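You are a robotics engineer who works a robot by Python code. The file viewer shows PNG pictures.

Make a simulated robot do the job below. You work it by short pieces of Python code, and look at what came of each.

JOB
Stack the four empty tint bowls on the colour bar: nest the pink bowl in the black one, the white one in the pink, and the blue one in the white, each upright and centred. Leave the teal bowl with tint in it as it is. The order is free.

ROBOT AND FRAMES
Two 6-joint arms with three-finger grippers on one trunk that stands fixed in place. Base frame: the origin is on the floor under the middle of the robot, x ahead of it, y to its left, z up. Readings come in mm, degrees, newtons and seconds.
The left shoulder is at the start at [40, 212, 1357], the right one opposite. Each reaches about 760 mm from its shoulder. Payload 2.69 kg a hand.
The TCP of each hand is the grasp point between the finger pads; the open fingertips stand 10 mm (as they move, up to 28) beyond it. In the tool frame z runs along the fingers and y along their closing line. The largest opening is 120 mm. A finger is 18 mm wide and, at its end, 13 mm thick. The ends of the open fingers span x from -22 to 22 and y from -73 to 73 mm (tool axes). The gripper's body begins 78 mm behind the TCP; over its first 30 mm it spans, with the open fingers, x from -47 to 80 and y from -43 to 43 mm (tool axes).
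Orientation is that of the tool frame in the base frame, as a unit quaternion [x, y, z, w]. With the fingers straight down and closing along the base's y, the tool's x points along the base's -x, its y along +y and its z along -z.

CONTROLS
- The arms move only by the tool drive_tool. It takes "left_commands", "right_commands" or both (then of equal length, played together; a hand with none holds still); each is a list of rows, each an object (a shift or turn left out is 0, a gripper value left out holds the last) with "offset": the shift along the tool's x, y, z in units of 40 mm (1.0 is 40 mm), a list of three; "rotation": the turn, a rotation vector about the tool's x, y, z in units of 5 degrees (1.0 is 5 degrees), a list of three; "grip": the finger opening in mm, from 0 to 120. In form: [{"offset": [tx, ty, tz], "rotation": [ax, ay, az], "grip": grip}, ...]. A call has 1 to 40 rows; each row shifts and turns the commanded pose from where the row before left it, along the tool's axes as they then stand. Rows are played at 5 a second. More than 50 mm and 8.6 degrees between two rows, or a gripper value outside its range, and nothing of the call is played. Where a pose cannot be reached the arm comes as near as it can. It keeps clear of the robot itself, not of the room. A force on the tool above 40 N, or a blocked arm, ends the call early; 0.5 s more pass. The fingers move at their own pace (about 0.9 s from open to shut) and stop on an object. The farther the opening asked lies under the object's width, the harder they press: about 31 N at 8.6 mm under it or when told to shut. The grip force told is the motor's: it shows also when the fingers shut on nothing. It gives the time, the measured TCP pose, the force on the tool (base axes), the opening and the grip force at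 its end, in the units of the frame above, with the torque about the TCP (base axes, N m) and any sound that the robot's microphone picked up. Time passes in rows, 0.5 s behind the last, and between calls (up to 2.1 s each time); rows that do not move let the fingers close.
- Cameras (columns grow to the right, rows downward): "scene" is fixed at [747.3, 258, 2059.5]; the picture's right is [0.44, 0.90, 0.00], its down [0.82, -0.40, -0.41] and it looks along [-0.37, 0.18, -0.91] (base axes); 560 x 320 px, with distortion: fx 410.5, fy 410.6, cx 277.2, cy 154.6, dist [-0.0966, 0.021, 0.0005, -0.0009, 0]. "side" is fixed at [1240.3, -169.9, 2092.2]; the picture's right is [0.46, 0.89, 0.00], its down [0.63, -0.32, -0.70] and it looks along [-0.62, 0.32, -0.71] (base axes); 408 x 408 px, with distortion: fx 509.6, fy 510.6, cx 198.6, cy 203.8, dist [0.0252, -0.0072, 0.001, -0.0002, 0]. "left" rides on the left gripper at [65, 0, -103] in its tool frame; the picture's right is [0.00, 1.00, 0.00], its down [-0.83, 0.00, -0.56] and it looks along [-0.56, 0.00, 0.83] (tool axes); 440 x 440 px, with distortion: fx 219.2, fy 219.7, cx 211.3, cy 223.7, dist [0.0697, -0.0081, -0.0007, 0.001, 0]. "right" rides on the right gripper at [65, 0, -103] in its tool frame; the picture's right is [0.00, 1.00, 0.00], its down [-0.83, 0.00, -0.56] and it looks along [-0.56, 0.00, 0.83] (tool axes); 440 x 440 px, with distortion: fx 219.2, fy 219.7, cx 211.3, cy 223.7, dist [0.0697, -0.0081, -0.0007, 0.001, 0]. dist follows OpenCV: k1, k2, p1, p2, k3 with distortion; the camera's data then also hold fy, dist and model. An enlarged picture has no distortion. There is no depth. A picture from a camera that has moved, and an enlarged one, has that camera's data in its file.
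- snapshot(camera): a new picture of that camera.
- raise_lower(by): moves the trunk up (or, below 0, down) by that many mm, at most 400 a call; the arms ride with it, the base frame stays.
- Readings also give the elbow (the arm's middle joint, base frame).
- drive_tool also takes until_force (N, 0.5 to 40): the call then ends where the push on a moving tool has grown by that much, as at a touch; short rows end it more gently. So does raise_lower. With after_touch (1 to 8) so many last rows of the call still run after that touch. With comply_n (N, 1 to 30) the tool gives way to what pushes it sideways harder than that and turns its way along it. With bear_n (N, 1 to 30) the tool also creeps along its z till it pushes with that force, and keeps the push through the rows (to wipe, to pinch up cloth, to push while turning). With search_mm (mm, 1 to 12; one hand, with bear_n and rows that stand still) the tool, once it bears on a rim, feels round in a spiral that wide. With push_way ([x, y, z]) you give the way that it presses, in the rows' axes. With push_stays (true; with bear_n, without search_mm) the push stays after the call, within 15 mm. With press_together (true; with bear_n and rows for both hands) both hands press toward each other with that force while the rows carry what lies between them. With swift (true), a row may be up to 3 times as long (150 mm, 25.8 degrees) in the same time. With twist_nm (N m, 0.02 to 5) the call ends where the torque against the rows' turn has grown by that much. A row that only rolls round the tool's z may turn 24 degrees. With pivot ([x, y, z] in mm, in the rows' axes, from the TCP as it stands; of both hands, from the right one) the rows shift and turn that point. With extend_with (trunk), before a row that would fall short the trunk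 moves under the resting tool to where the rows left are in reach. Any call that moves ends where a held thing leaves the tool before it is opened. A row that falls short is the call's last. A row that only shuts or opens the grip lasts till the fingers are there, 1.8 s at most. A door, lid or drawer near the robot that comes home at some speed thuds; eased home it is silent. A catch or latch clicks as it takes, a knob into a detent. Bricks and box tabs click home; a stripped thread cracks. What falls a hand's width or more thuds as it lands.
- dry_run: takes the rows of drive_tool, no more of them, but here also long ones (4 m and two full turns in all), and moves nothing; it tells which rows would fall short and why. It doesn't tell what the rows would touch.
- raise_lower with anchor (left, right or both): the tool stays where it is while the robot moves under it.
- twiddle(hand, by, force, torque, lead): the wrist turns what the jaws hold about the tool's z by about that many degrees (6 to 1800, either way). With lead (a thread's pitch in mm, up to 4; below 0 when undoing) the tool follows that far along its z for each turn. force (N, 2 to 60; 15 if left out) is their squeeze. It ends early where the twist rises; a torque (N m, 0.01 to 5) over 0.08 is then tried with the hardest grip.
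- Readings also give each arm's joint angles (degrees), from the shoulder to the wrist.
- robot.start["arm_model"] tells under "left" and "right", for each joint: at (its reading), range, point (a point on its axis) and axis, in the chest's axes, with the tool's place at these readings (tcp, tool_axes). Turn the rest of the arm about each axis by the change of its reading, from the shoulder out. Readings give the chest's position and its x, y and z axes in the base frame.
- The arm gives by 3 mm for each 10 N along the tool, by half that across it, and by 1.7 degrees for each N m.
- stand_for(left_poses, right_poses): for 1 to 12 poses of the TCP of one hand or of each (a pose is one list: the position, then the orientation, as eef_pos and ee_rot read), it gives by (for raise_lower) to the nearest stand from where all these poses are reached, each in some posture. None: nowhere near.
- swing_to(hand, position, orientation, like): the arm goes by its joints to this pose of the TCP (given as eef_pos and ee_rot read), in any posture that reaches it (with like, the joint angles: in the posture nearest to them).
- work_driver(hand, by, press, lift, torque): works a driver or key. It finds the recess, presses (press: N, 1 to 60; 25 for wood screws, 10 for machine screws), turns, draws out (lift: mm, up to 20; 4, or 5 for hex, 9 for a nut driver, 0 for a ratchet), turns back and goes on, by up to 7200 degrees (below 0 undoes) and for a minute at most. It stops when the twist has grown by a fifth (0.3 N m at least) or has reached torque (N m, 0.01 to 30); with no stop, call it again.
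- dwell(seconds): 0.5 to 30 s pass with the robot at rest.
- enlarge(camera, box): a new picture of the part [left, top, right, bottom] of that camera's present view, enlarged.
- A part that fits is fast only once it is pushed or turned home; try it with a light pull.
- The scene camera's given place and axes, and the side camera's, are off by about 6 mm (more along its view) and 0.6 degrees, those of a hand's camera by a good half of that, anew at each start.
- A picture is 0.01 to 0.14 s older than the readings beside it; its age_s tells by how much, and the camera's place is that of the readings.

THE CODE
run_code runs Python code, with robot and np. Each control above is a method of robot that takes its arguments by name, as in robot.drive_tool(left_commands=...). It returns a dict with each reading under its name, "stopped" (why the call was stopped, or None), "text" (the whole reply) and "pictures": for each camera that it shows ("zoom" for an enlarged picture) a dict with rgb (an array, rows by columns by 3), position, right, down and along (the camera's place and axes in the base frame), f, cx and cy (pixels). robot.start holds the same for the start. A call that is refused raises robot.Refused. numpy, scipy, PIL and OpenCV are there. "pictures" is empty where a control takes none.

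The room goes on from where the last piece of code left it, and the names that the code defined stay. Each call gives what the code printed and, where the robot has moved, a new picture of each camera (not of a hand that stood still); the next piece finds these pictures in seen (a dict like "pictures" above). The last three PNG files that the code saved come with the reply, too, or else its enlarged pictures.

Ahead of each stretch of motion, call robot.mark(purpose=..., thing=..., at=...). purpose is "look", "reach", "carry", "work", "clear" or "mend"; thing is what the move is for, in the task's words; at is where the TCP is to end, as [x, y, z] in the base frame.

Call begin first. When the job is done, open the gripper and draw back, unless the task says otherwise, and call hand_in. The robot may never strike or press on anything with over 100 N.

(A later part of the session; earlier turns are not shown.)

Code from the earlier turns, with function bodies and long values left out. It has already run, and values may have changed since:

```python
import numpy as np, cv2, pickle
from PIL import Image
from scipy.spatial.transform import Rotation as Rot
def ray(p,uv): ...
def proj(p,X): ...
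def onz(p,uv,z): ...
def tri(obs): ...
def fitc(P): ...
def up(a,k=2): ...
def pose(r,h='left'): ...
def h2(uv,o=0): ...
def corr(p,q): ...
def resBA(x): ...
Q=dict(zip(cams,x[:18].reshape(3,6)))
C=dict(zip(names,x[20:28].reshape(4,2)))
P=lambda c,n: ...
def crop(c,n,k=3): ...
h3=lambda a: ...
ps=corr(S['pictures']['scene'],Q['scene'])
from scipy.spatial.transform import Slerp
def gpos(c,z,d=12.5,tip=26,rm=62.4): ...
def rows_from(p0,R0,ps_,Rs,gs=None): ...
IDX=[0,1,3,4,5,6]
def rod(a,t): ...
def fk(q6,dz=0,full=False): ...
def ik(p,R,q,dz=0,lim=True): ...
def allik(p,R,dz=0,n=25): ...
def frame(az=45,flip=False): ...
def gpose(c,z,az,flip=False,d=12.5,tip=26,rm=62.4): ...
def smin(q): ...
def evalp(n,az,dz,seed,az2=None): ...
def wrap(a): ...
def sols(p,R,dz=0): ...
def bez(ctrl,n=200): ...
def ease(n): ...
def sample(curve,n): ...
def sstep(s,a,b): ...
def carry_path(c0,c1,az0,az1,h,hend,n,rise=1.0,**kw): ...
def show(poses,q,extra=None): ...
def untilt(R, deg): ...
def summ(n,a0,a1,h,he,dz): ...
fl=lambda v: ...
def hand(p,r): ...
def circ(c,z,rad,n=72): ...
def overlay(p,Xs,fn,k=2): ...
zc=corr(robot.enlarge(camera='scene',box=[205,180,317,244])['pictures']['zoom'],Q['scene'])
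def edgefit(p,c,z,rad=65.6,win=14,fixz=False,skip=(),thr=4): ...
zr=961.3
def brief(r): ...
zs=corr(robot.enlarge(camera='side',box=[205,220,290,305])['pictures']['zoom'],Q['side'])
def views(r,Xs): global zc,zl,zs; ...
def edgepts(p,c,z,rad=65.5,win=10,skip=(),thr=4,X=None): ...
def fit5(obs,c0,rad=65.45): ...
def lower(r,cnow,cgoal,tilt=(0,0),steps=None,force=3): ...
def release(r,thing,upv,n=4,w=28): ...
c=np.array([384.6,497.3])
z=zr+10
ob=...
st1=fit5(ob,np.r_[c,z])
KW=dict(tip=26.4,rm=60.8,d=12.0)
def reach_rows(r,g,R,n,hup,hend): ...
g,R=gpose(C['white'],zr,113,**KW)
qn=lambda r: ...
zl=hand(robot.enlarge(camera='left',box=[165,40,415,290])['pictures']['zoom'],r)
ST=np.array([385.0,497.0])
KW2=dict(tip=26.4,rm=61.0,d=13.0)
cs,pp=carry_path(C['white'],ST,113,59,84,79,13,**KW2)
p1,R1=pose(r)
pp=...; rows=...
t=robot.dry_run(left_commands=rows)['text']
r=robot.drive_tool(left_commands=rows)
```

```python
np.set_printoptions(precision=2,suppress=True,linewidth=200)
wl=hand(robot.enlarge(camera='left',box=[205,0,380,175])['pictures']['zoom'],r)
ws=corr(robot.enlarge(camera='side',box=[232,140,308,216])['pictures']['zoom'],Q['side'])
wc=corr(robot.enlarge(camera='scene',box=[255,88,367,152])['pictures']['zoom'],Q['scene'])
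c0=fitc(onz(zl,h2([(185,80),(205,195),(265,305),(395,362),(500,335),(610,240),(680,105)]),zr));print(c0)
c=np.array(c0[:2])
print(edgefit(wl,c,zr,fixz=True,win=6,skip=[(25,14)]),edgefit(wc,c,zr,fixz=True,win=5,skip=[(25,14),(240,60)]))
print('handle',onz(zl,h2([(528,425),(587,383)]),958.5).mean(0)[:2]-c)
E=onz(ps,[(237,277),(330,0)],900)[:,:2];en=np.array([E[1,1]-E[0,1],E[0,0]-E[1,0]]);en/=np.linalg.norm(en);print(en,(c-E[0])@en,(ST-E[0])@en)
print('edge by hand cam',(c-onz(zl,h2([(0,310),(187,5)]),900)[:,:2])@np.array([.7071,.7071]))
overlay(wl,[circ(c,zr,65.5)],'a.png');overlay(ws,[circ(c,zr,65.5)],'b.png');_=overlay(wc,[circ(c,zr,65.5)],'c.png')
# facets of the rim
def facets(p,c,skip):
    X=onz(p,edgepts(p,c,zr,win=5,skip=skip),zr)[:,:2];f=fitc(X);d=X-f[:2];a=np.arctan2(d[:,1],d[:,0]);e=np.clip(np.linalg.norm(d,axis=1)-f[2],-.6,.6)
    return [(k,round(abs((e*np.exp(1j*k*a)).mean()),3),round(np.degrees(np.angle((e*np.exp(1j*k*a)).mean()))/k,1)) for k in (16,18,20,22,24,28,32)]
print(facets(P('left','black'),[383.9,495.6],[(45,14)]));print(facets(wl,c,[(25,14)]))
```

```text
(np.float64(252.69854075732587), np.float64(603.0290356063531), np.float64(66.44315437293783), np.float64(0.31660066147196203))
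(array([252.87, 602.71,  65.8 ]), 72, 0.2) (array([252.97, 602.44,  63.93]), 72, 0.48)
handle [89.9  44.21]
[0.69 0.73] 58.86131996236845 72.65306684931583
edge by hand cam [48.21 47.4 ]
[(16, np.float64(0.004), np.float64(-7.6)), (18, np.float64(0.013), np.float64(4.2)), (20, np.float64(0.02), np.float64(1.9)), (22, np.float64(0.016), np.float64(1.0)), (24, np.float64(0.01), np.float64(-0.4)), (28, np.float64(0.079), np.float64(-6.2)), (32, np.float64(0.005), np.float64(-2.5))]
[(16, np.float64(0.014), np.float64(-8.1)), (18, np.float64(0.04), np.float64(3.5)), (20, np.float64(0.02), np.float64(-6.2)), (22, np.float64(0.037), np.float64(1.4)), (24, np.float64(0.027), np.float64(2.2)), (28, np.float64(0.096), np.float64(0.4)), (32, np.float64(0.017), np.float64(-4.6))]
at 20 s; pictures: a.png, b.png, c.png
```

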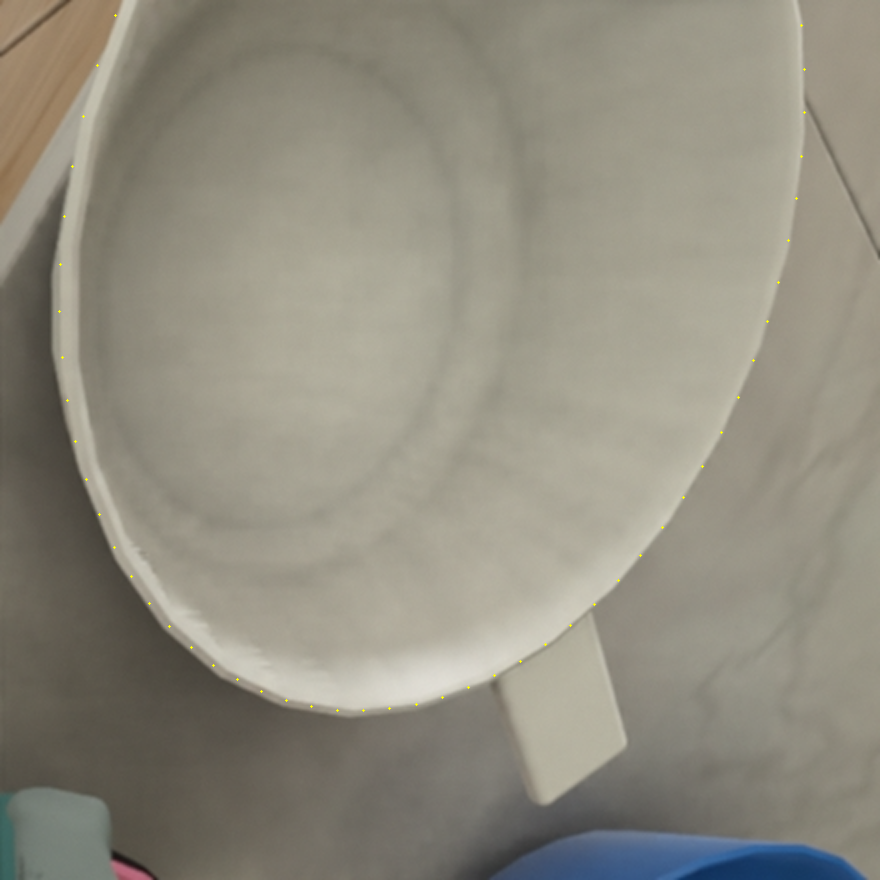

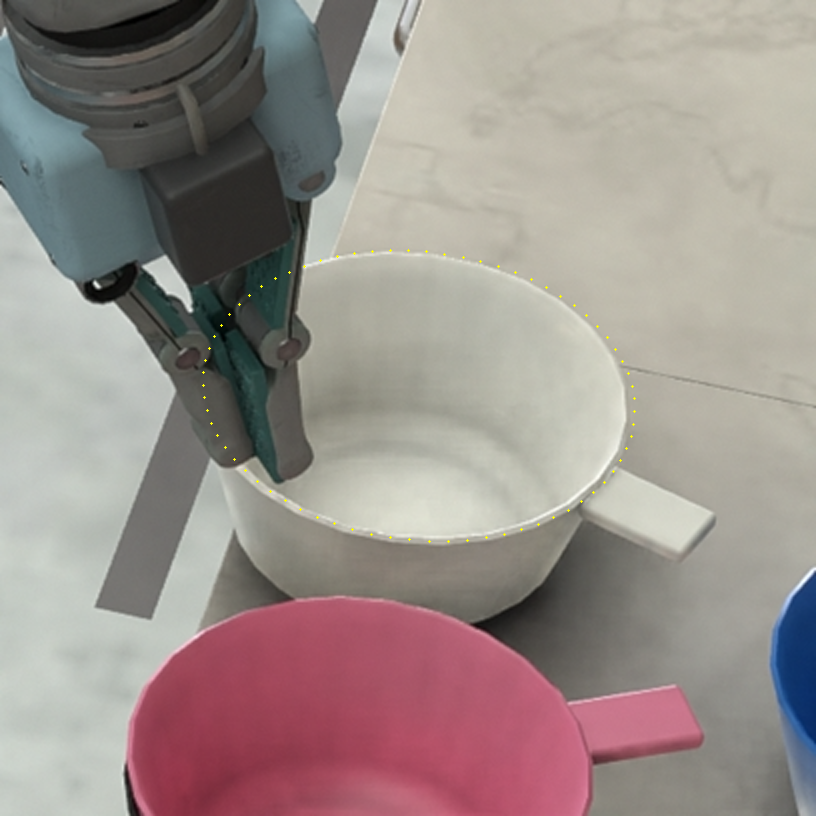

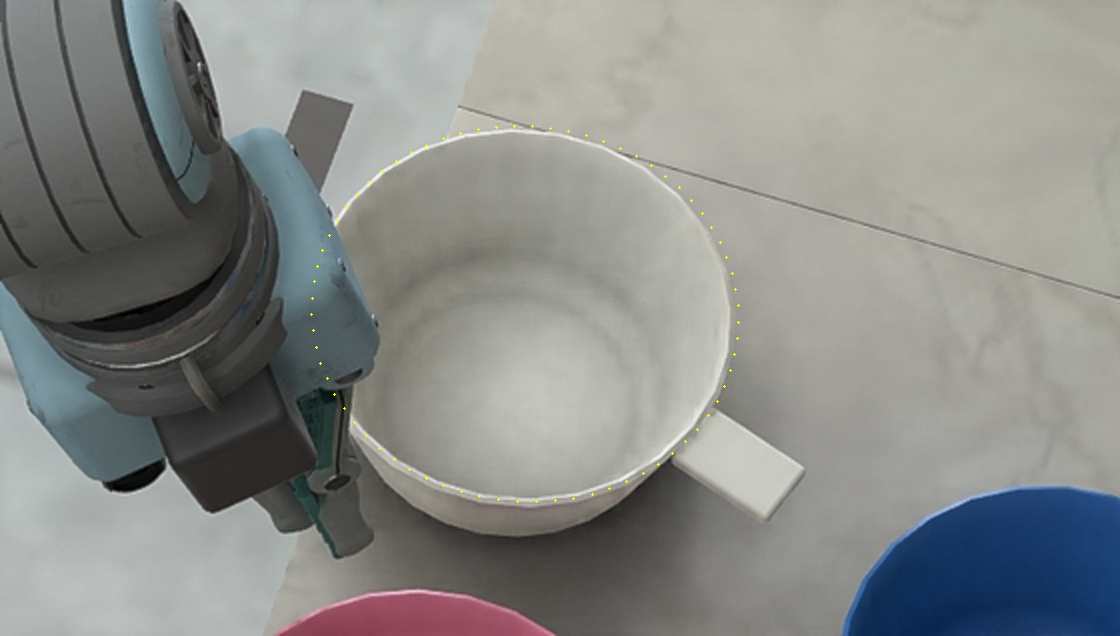

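```python
C['white']=np.array([252.7,602.0])
KW3=dict(tip=26.4,rm=61.0,d=18.5)
np.set_printoptions(precision=1,suppress=True,linewidth=200)
for az in (89,97,104.5,114):
    print(az)
    show([gpose(C['white']+np.array(o[:2]),zr+o[2],az,**KW3) for o in [(0,0,0),(0,0,30),(20,15,18),(45,10,55),(70,-20,82)]],[-3,60,88,47,-92,21])
```

```text
89
[251.6 538.9 968.9] [-27.3  77.6 101.3  55.8 -69.5  17.4] True 0.09 
[251.6 538.9 998.9] [-23.5  79.  105.2  59.9 -74.5  17.7] False 0.08 
[271.6 553.9 986.9] [-18.3  74.8  96.8  56.6 -75.8  10.1] True 0.11 
[ 296.6  548.9 1023.9] [ -7.   72.4  97.2  56.  -87.    6.9] True 0.12 
[ 321.6  518.9 1050.9] [   6.7   63.1  100.4   48.7 -103.2    5.1] True 0.17 
97
[260.4 539.3 968.9] [-16.6  69.   98.1  51.6 -80.8  17.8] True 0.15 
[260.4 539.3 998.9] [-24.3  81.8 101.9  61.4 -73.9  24.8] True 0.06 
[280.4 554.3 986.9] [ -8.4  67.1  93.3  51.2 -85.9  11.5] True 0.16 
[ 305.4  549.3 1023.9] [  2.2  64.9  93.3  49.5 -96.1   8.6] True 0.17 
[ 330.4  519.3 1050.9] [  13.3   57.3   96.2   42.5 -109.3    7.4] True 0.2 
104.5
[268.5 540.9 968.9] [ -9.1  63.6  94.4  48.2 -88.   19.6] True 0.18 
[268.5 540.9 998.9] [-11.9  71.3  98.3  55.4 -87.   24. ] True 0.13 
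[288.5 555.9 986.9] [ -1.1  62.   89.2  46.8 -92.3  13.7] True 0.19 
[ 313.5  550.9 1023.9] [   9.    59.8   88.9   44.1 -101.8   10.8] True 0.19 
[ 338.5  520.9 1050.9] [  18.6   53.2   91.7   37.2 -113.1    9.9] True 0.22 
114
[278.4 544.3 968.9] [ -1.2  58.6  88.9  44.1 -94.4  22.7] True 0.21 
[278.4 544.3 998.9] [ -2.1  64.   92.8  49.9 -96.1  25.9] True 0.17 
[298.4 559.3 986.9] [  6.9  57.   83.2  41.5 -97.9  16.8] True 0.21 
[ 323.4  554.3 1023.9] [  16.4   54.9   82.5   37.8 -106.4   13.9] True 0.21 
[ 348.4  524.3 1050.9] [  24.6   49.1   85.1   31.1 -116.    13.4] True 0.23
at 20 s; pictures: none, as the robot has not moved
```

```python
g,R=gpose(C['white'],zr,104.5,**KW3)
p1,R1=pose(r);n=11
ps_,s=sample(bez([p1,g+[8,-10,75],g+[0,0,50],g]),n)
Rs=list(Slerp([0,1],Rot.concatenate([R1,R]))(np.clip(np.r_[ease(n-4),1,1,1,1],0,1)))
rows=rows_from(p1,R1,ps_,Rs,[30]*n);show(list(zip(ps_,Rs)),qn(r))
t=robot.dry_run(left_commands=rows)['text'];print(t);assert t.startswith('every')
robot.mark(purpose='mend',thing='white bowl',at=fl(g))
r=robot.drive_tool(left_commands=rows+[{'grip':0}]);print(g);brief(r)
zl=hand(robot.enlarge(camera='left',box=[165,40,415,290])['pictures']['zoom'],r);_=overlay(zl,[circ(C['white'],zr,65.5)],'a.png');ref=zl['rgb'].copy()
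zf=robot.enlarge(camera='left',box=[155,150,275,270])['pictures']['zoom'];_=overlay(zf,[],'b.png')
ws=corr(robot.enlarge(camera='side',box=[232,140,308,216])['pictures']['zoom'],Q['side']);_=overlay(ws,[circ(C['white'],zr,65.5)],'c.png')
```

```text
[ 307.1  496.8 1059.4] [ -0.8  70.1 109.6  55.3 -99.1  11.4] True 0.12 
[ 301.7  502.8 1056.2] [ -2.8  71.9 108.8  56.6 -97.   14.4] True 0.11 
[ 294.8  510.6 1051.2] [ -5.6  74.2 107.5  58.2 -94.2  18.1] True 0.1 
[ 287.2  519.2 1044. ] [ -8.7  76.2 105.8  59.7 -91.1  21.8] True 0.09 
[ 280.   527.4 1033.9] [-11.   76.8 103.7  60.1 -88.7  24.4] True 0.09 
[ 274.5  533.8 1021.2] [-11.7  75.1 101.5  58.8 -88.1  25.4] True 0.1 
[ 271.1  537.8 1007.3] [-11.3  72.2  99.4  56.3 -88.2  24.8] True 0.12 
[269.4 539.8 994. ] [-10.9  69.4  97.8  53.7 -88.   23.1] True 0.14 
[268.7 540.6 982.5] [-10.1  66.8  96.3  51.2 -88.   21.5] True 0.16 
[268.5 540.8 973.8] [ -9.5  64.8  95.1  49.3 -88.   20.3] True 0.17 
[268.5 540.9 968.9] [ -9.1  63.6  94.4  48.2 -88.   19.6] True 0.18 
every row is in reach
[268.5 540.9 968.9]
{'stopped': None, 'clock': 22.8, 'left_eef_pos': [267.5, 541.6, 969.1], 'left_ee_rot': [-0.124, 0.983, 0.135, -0.018], 'left_force': [0.1, -0.4, -0.6], 'left_torque': [0.0, 0.02, 0.02], 'left_gripper_width': 7.0, 'left_grasp_force': 30.8, 'left_joint angles': [-9.0, 63.5, 0.0, 94.2, 48.1, -88.1, 19.4], 'left_elbow': [47.1, 475.5, 1223.3], "left joints allow a turn about the tool's z of": [190.0, -150.0], 'chest position': [0.1, 1.3, 1355.4]}
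left joints allow a turn about the tool's z of: [190.0, -150.0]
at 23 s; pictures: scene, left, side, a.png, b.png, c.png
```

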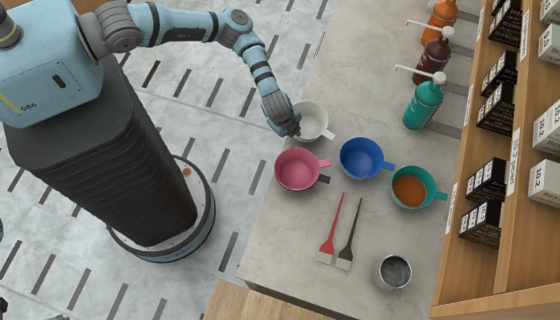

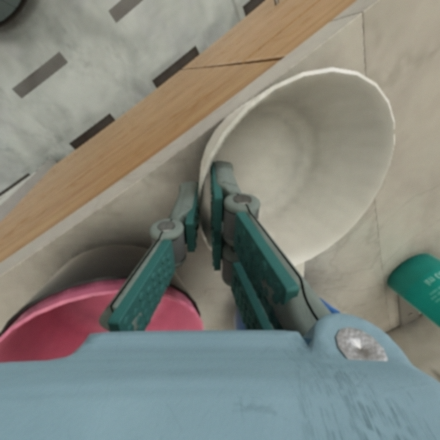

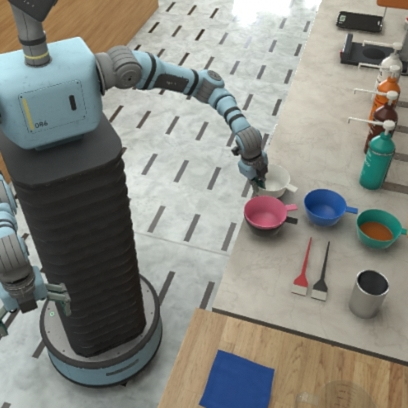

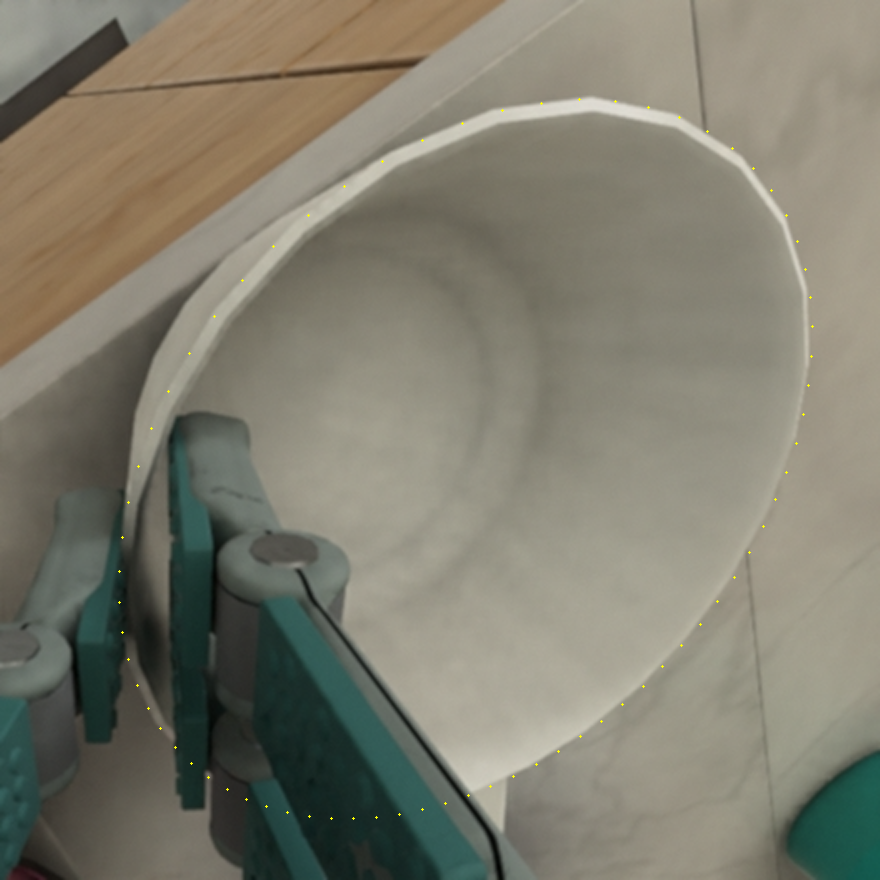

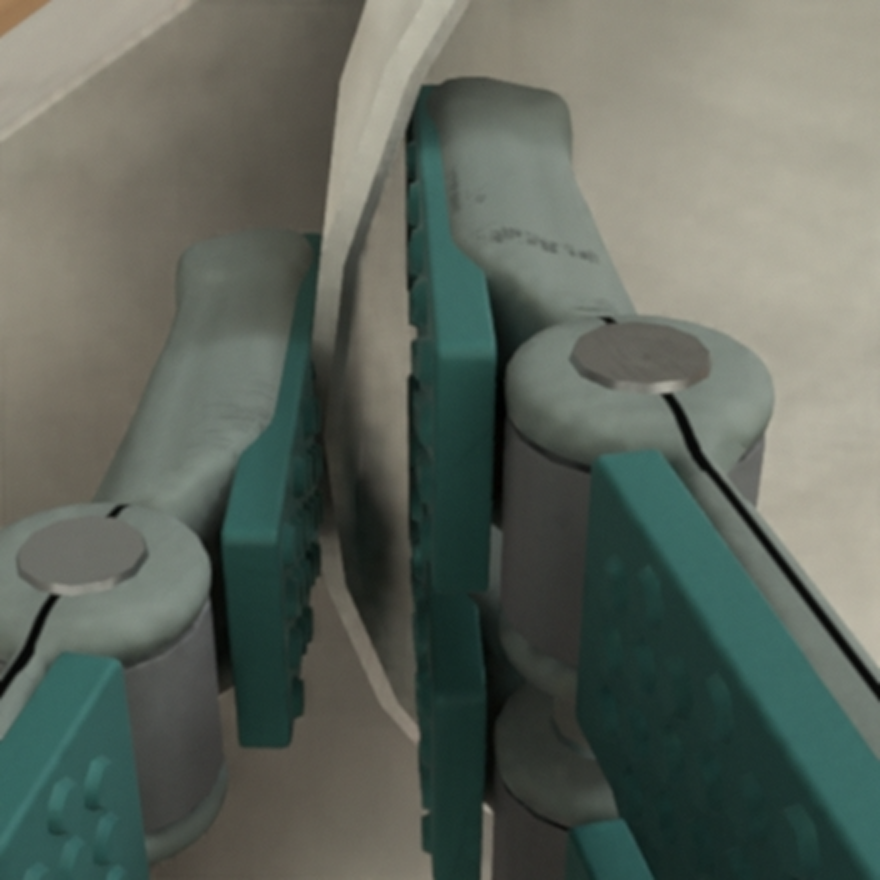

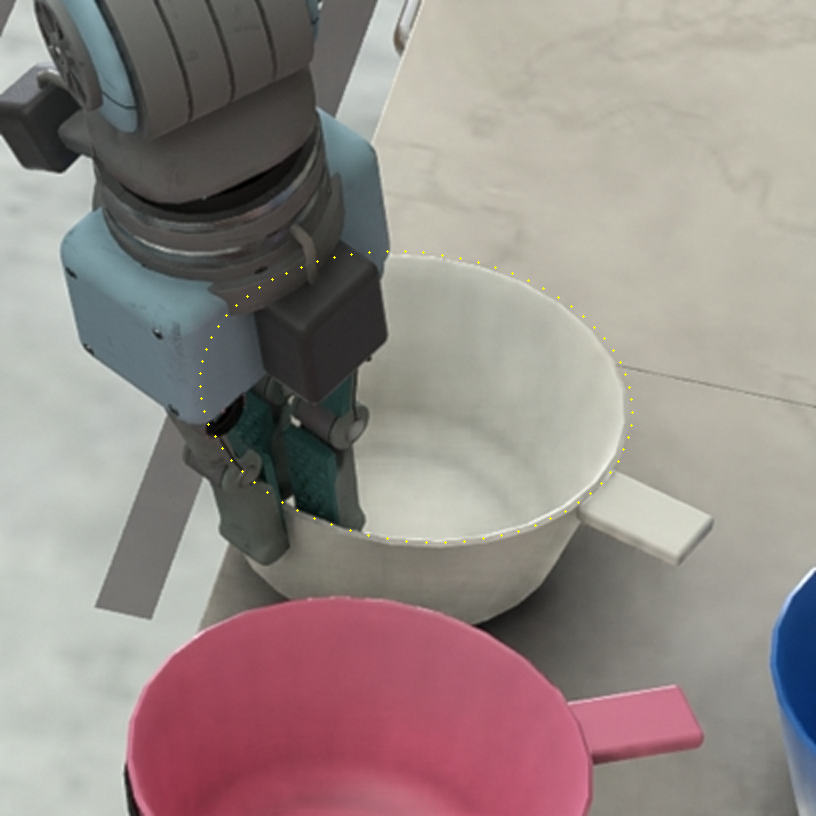

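```python
p1,R1=pose(r)
ps_,s=sample(bez([p1,p1+[0,0,10],p1+[20,15,20]]),6)
rows=rows_from(p1,R1,ps_,[R1]*6)
robot.mark(purpose='carry',thing='white bowl',at=fl(gpose(ST,zr+32,59,**KW3)[0]))
r=robot.drive_tool(left_commands=rows);brief(r)
zl=hand(robot.enlarge(camera='left',box=[165,40,415,290])['pictures']['zoom'],r)
def cmp(a,b,fn):
    e=cv2.Canny(cv2.GaussianBlur(up(a),(5,5),0),25,60);o=up(b).copy();o[e>0]=(255,0,0);Image.fromarray(o).save(fn)
cmp(ref,zl['rgb'],'a.png')
ws=corr(robot.enlarge(camera='side',box=[240,140,316,216])['pictures']['zoom'],Q['side']);_=overlay(ws,[circ(C['white']+[20,15],zr+20,65.5)],'c.png')
```

```text
{'stopped': None, 'clock': 24.3, 'left_eef_pos': [289.7, 556.4, 989.9], 'left_ee_rot': [-0.125, 0.983, 0.134, -0.018], 'left_force': [-0.3, 0.5, -0.9], 'left_torque': [-0.06, 0.01, -0.02], 'left_gripper_width': 7.0, 'left_grasp_force': 30.7, 'left_joint angles': [-0.7, 62.0, 0.0, 89.1, 47.0, -92.8, 13.4], 'left_elbow': [66.2, 471.6, 1218.3], "left joints allow a turn about the tool's z of": [180.0, -150.0], 'chest position': [0.2, 1.5, 1355.4]}
left joints allow a turn about the tool's z of: [180.0, -150.0]
at 24 s; pictures: scene, left, side, a.png, c.png
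```

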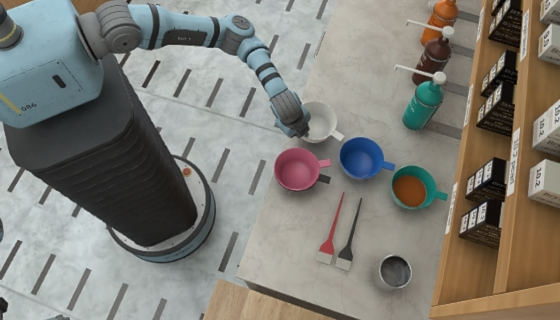

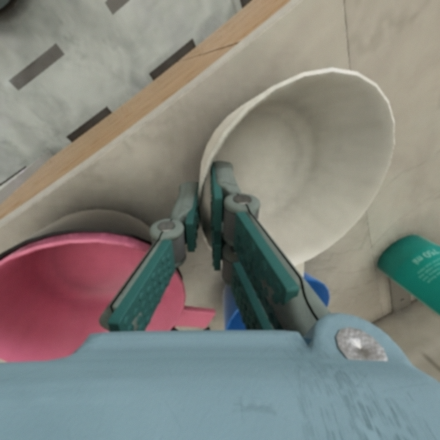

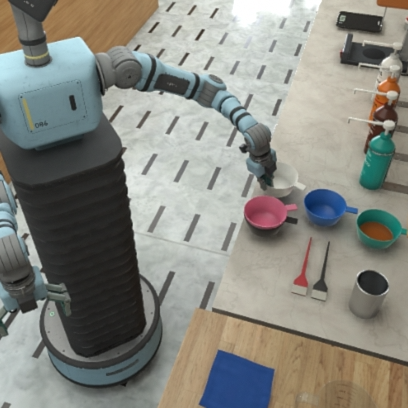

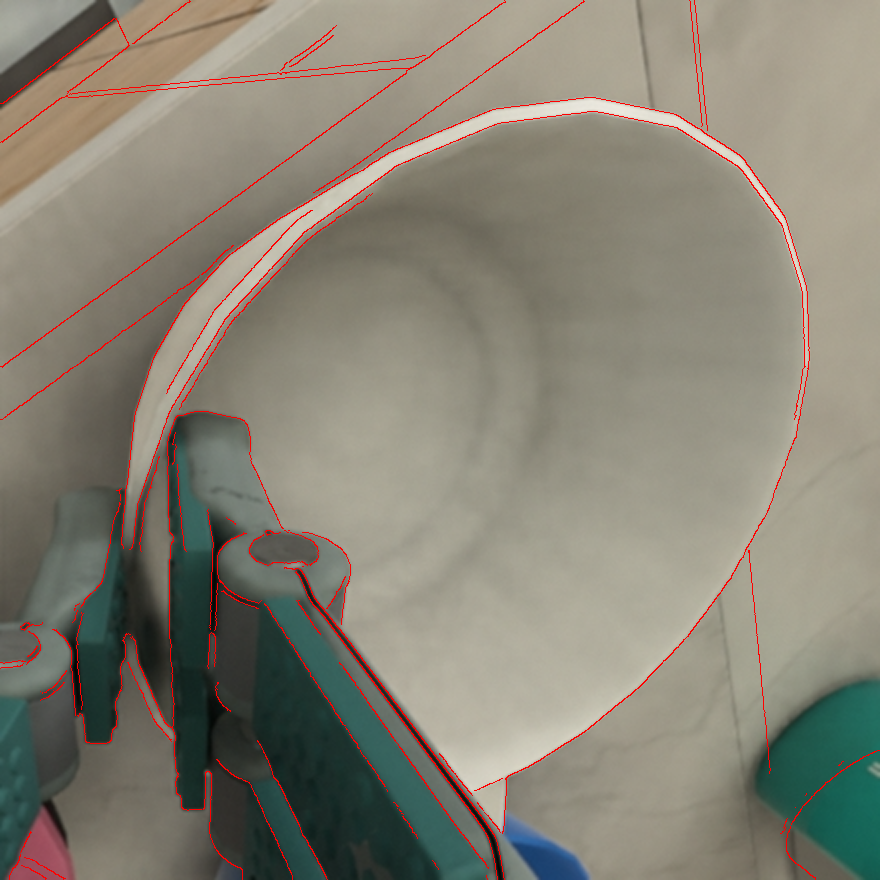

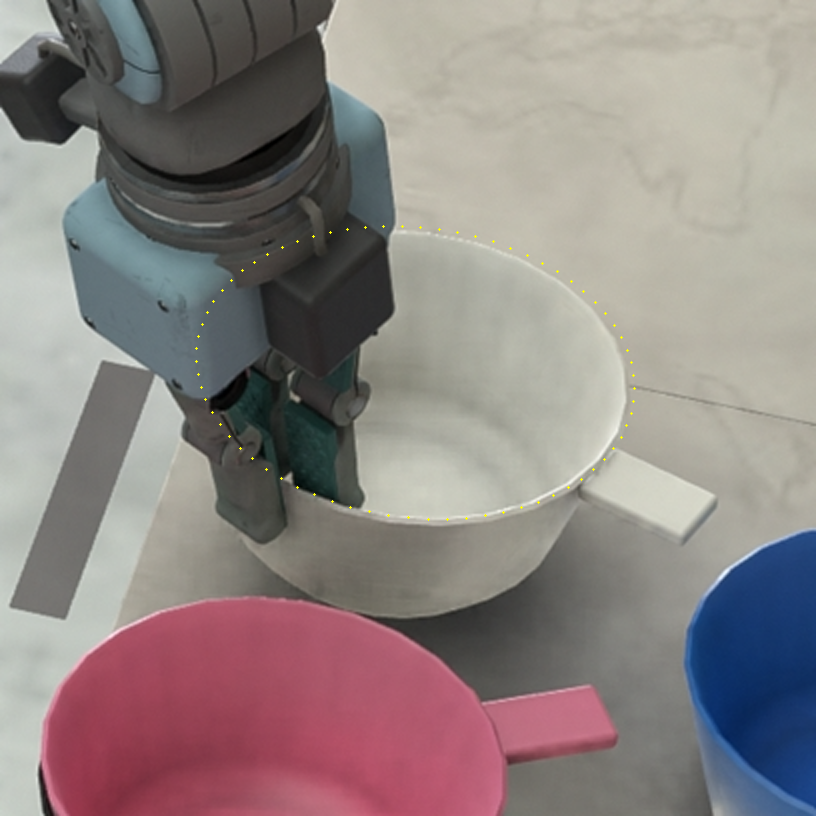

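```python
p1,R1=pose(r)
g0,_=gpose([0,0],0,104.5,**KW3);a=p1-g0;b=np.r_[ST,zr+79];n=14
cs,s=sample(bez([a,a+[14,12,48],[318,598,zr+94],[368,522,zr+86],b]),n)
az=104.5+(59-104.5)*(0.4*s+0.6*sstep(s,.1,1))
pp=[gpose(c[:2],c[2],z,**KW3) for c,z in zip(cs,az)]
rows=rows_from(p1,R1,[a for a,b in pp],[b for a,b in pp])
show(pp,qn(r),[(round(float(5*np.linalg.norm(a['rotation'])),1),round(np.linalg.norm(c[:2]-ST)),round(np.linalg.norm(c[:2]-C['blue'])),round(c[2]-zr)) for a,c in zip(rows,cs)])
t=robot.dry_run(left_commands=rows)['text'];print(t)
assert t.startswith('every') and all(np.linalg.norm(c[:2]-ST)>130 or c[2]-zr>76 for c in cs)
r=robot.drive_tool(left_commands=rows);print(pp[-1][0]);brief(r)
views(r,[circ(ST,zr+10.8,65.5),circ(ST,zr+79,65.5)])
```

```text
[290.8 557.4 995.3] [ -0.5  63.   89.6  47.7 -93.   13.3] True 0.18 (0.6, 164, 172, 26)
[ 293.3  558.2 1004.2] [ -0.   64.1  90.2  48.8 -93.6  12.7] True 0.18 (0.9, 162, 168, 35)
[ 297.5  557.  1015.8] [  1.1  65.1  91.2  49.7 -94.9  11.9] True 0.17 (1.4, 158, 163, 47)
[ 303.2  551.8 1027.9] [  2.3  65.7  93.   50.4 -96.6  10.5] True 0.16 (2.6, 149, 158, 59)
[ 309.5  542.1 1038.1] [  3.3  65.8  95.8  50.6 -98.3   8.6] True 0.16 (4.0, 135, 153, 69)
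[ 315.6  529.2 1045.5] [  4.   65.5  99.   50.6 -99.6   5.9] True 0.16 (5.2, 118, 151, 77)
[ 321.   515.  1050.2] [   4.3   64.9  102.4   50.4 -100.5    2.6] True 0.16 (6.0, 99, 152, 81)
[ 326.   500.7 1052.7] [   4.5   64.   105.4   49.9 -101.1   -1.2] True 0.16 (6.2, 80, 155, 84)
[ 330.9  487.2 1053.5] [   4.9   62.5  107.9   49.  -101.9   -5.3] True 0.16 (5.8, 61, 162, 85)
[ 335.9  474.8 1053.2] [   5.8   60.4  109.6   47.6 -103.1   -9.2] True 0.17 (4.9, 43, 170, 84)
[ 341.   463.7 1052.1] [   7.    57.8  110.8   45.7 -104.7  -12.7] True 0.18 (3.7, 28, 178, 83)
[ 345.9  454.3 1050.6] [   8.4   55.1  111.4   43.6 -106.4  -15.6] True 0.19 (2.4, 15, 185, 82)
[ 349.9  447.2 1049.1] [   9.5   52.7  111.6   41.6 -107.9  -17.5] True 0.2 (1.4, 6, 191, 80)
[ 352.5  442.9 1047.9] [  10.3   51.1  111.6   40.3 -108.9  -18.7] True 0.21 (0.6, 0, 195, 79)
every row is in reach
[ 352.5  442.9 1047.9]
{'stopped': None, 'clock': 27.6, 'left_eef_pos': [351.2, 441.5, 1046.0], 'left_ee_rot': [0.264, 0.954, 0.134, 0.036], 'left_force': [-0.1, -1.0, -1.1], 'left_torque': [0.03, 0.03, -0.05], 'left_gripper_width': 7.0, 'left_grasp_force': 31.0, 'left_joint angles': [10.1, 50.6, 0.0, 112.0, 39.5, -109.1, -18.6], 'left_elbow': [102.1, 438.1, 1178.0], "left joints allow a turn about the tool's z of": [150.0, -190.0], 'chest position': [0.3, 1.2, 1355.4]}
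left joints allow a turn about the tool's z of: [150.0, -190.0]
at 28 s; pictures: scene, left, side, a.png, b.png, c.png
```

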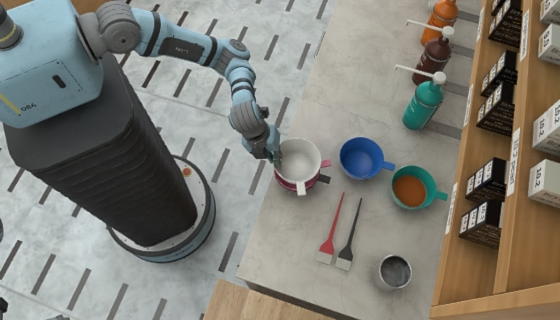

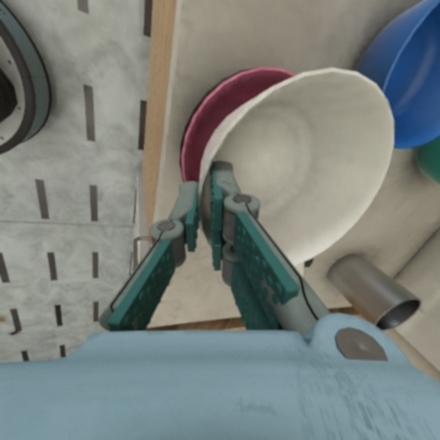

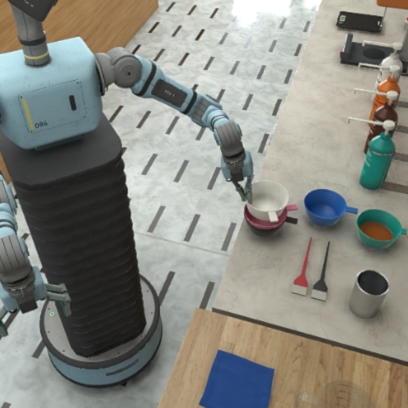

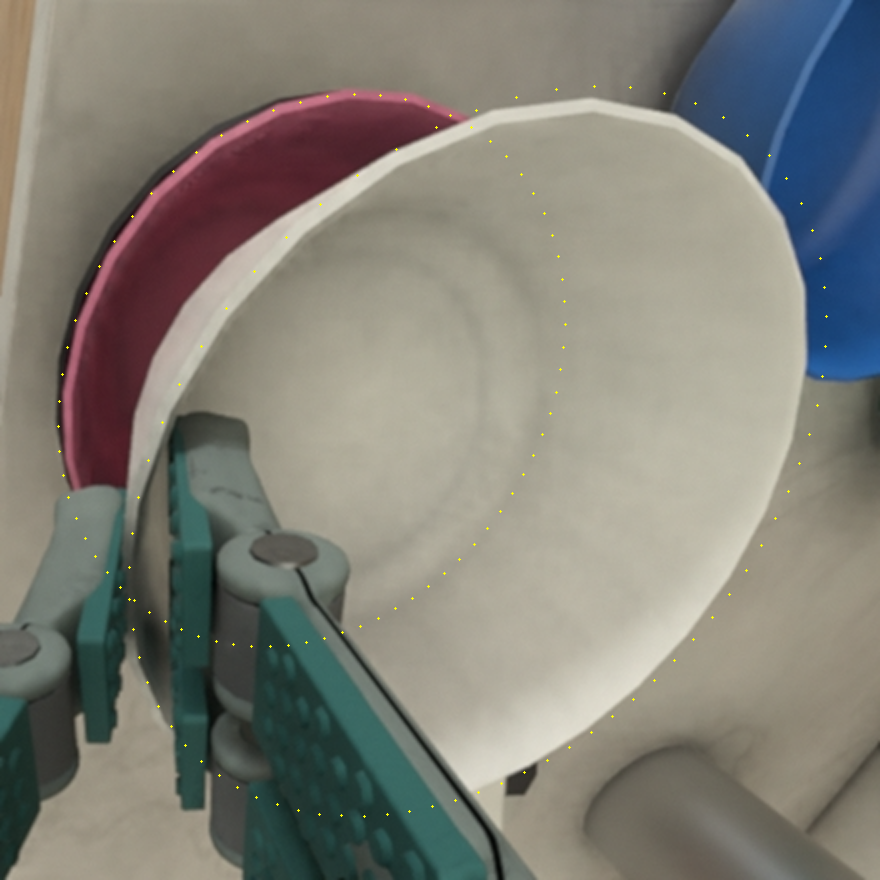

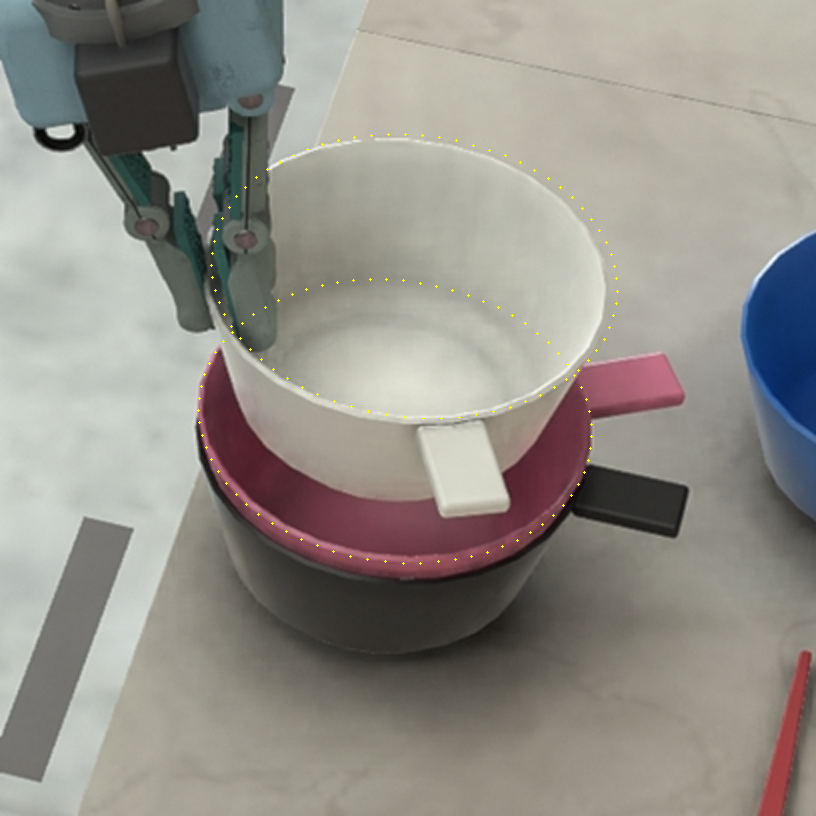

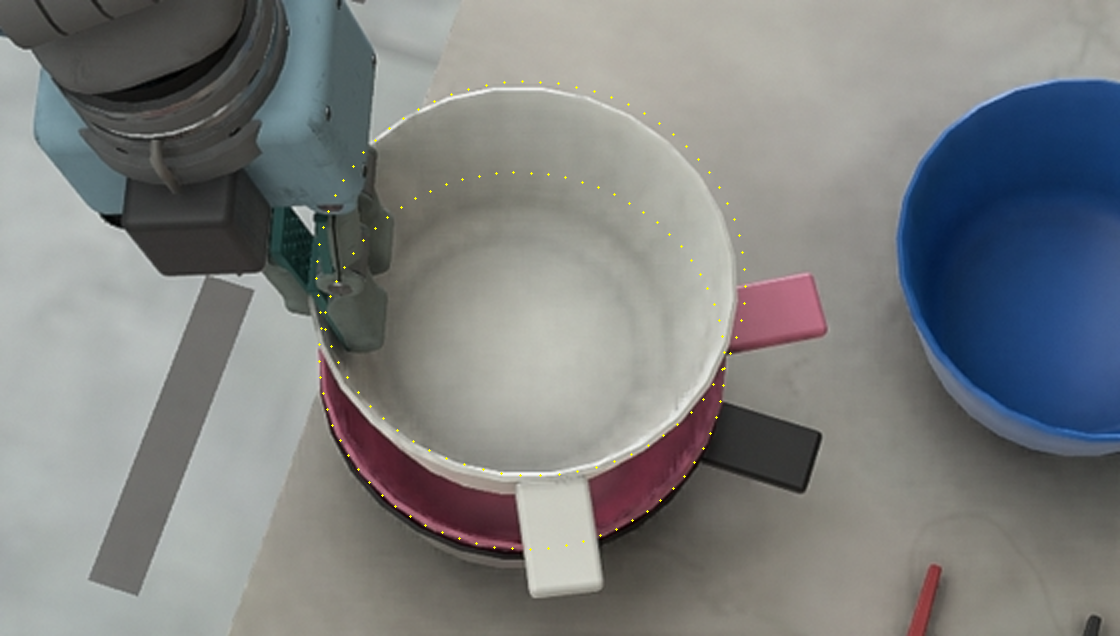

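```python
c=ST+[-1.0,-2.6];z=zr+77.5
ob=[(zl,edgepts(zl,c,z,win=4,skip=[(340,14),(240,85)])),(zs,edgepts(zs,c,z,win=3,skip=[(230,35),(325,70)])),(zc,edgepts(zc,c,z,win=3,skip=[(235,35),(330,50)]))]
f=fit5(ob,np.r_[c,z]);print('white',f)
rows,e=lower(r,np.r_[c,z],np.r_[ST+[0,-0.2],z-(1046.0-1001.6)])
t=robot.dry_run(left_commands=rows)['text'];print(t);assert t.startswith('every') and np.linalg.norm(f[0][:3]-np.r_[c,z])<2.5
robot.mark(purpose='carry',thing='white bowl',at=fl(e))
r=robot.drive_tool(left_commands=rows,until_force=3);print(e);brief(r)
views(r,[circ(ST,zr+10.8,65.5),circ(ST,z-44.4,65.5)])
```

```text
white (array([ 385.1,  494.1, 1038.9,    0.1,   -0.6]), np.float64(0.27769768988174803))
every row is in reach
[ 352.2  443.9 1001.6]
{'stopped': None, 'clock': 30.2, 'left_eef_pos': [353.5, 445.7, 1001.9], 'left_ee_rot': [0.264, 0.954, 0.134, 0.036], 'left_force': [0.5, -0.3, 0.8], 'left_torque': [-0.04, 0.01, 0.01], 'left_gripper_width': 7.0, 'left_grasp_force': 31.1, 'left_joint angles': [6.5, 46.1, 0.0, 107.1, 33.4, -102.6, -22.2], 'left_elbow': [89.5, 423.4, 1160.2], "left joints allow a turn about the tool's z of": [150.0, -190.0], 'chest position': [0.2, 1.4, 1355.4]}
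left joints allow a turn about the tool's z of: [150.0, -190.0]
at 30 s; pictures: scene, left, side, a.png, b.png, c.png
```

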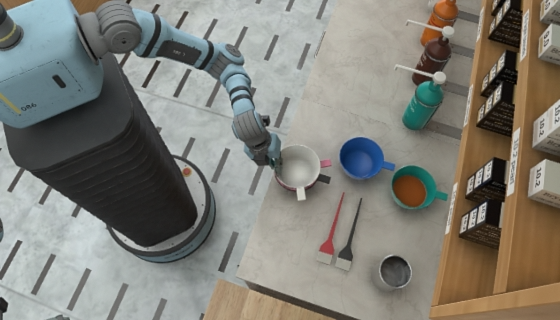

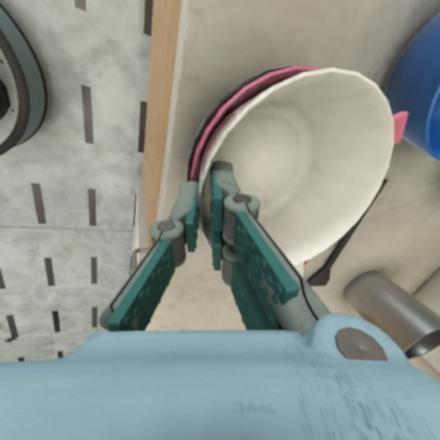

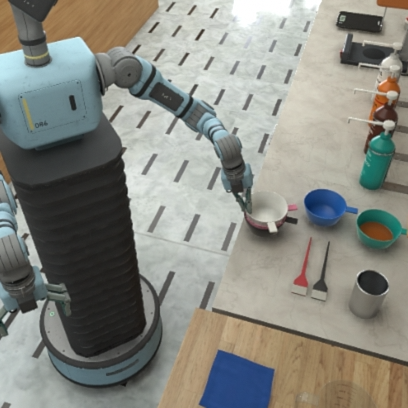

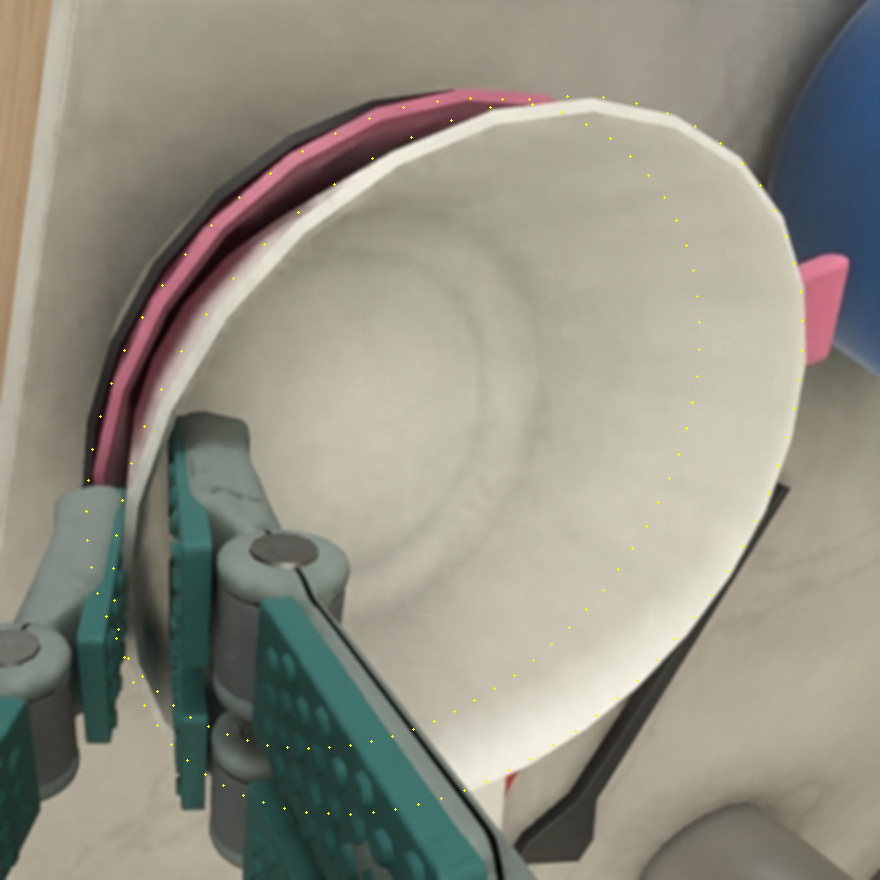

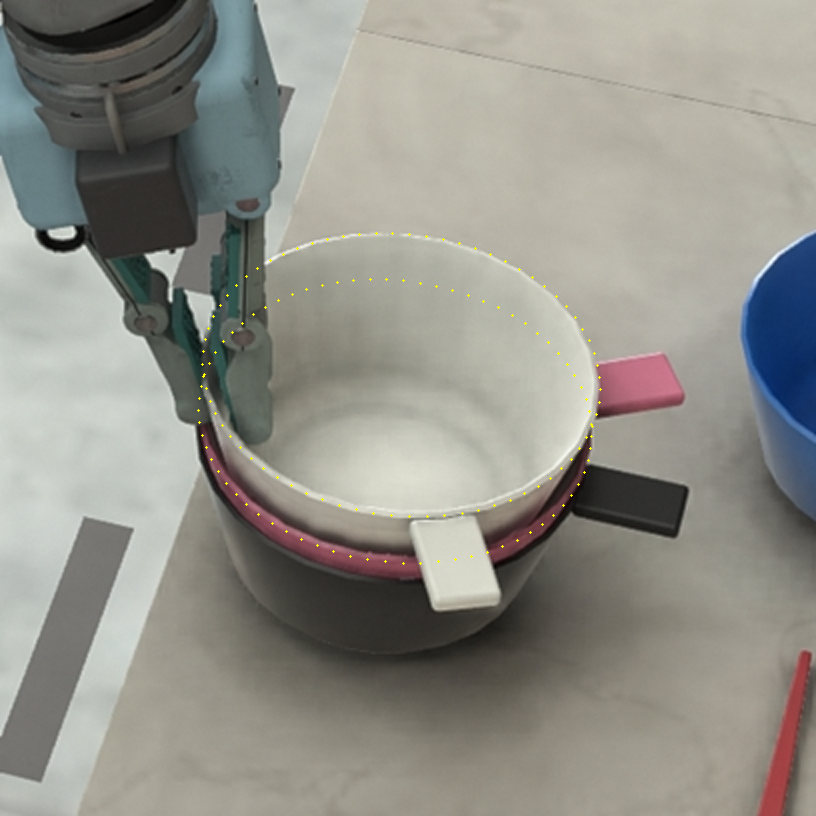

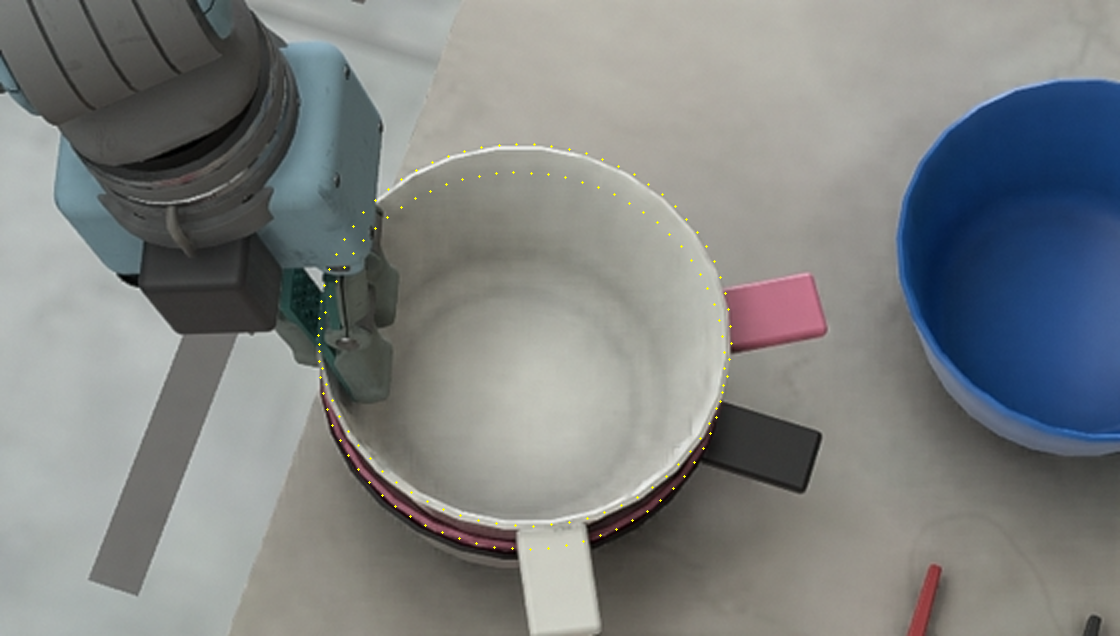

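```python
r=release(r,'white bowl',[1,3,33],w=30);brief(r)
views(r,[circ(ST,zr+10.8,65.5),circ(ST,zr+21,65.5)])
```

```text
every row is in reach
{'stopped': None, 'clock': 32.2, 'left_eef_pos': [354.9, 446.9, 1037.7], 'left_ee_rot': [0.264, 0.954, 0.133, 0.037], 'left_force': [0.3, 0.2, -1.2], 'left_torque': [-0.01, 0.04, -0.02], 'left_gripper_width': 29.9, 'left_grasp_force': 0.2, 'left_joint angles': [9.4, 50.3, 0.0, 109.9, 38.5, -106.9, -19.9], 'left_elbow': [97.9, 437.9, 1177.0], "left joints allow a turn about the tool's z of": [150.0, -190.0], 'chest position': [0.1, 1.3, 1355.4]}
left joints allow a turn about the tool's z of: [150.0, -190.0]
at 32 s; pictures: scene, left, side, a.png, b.png, c.png
```

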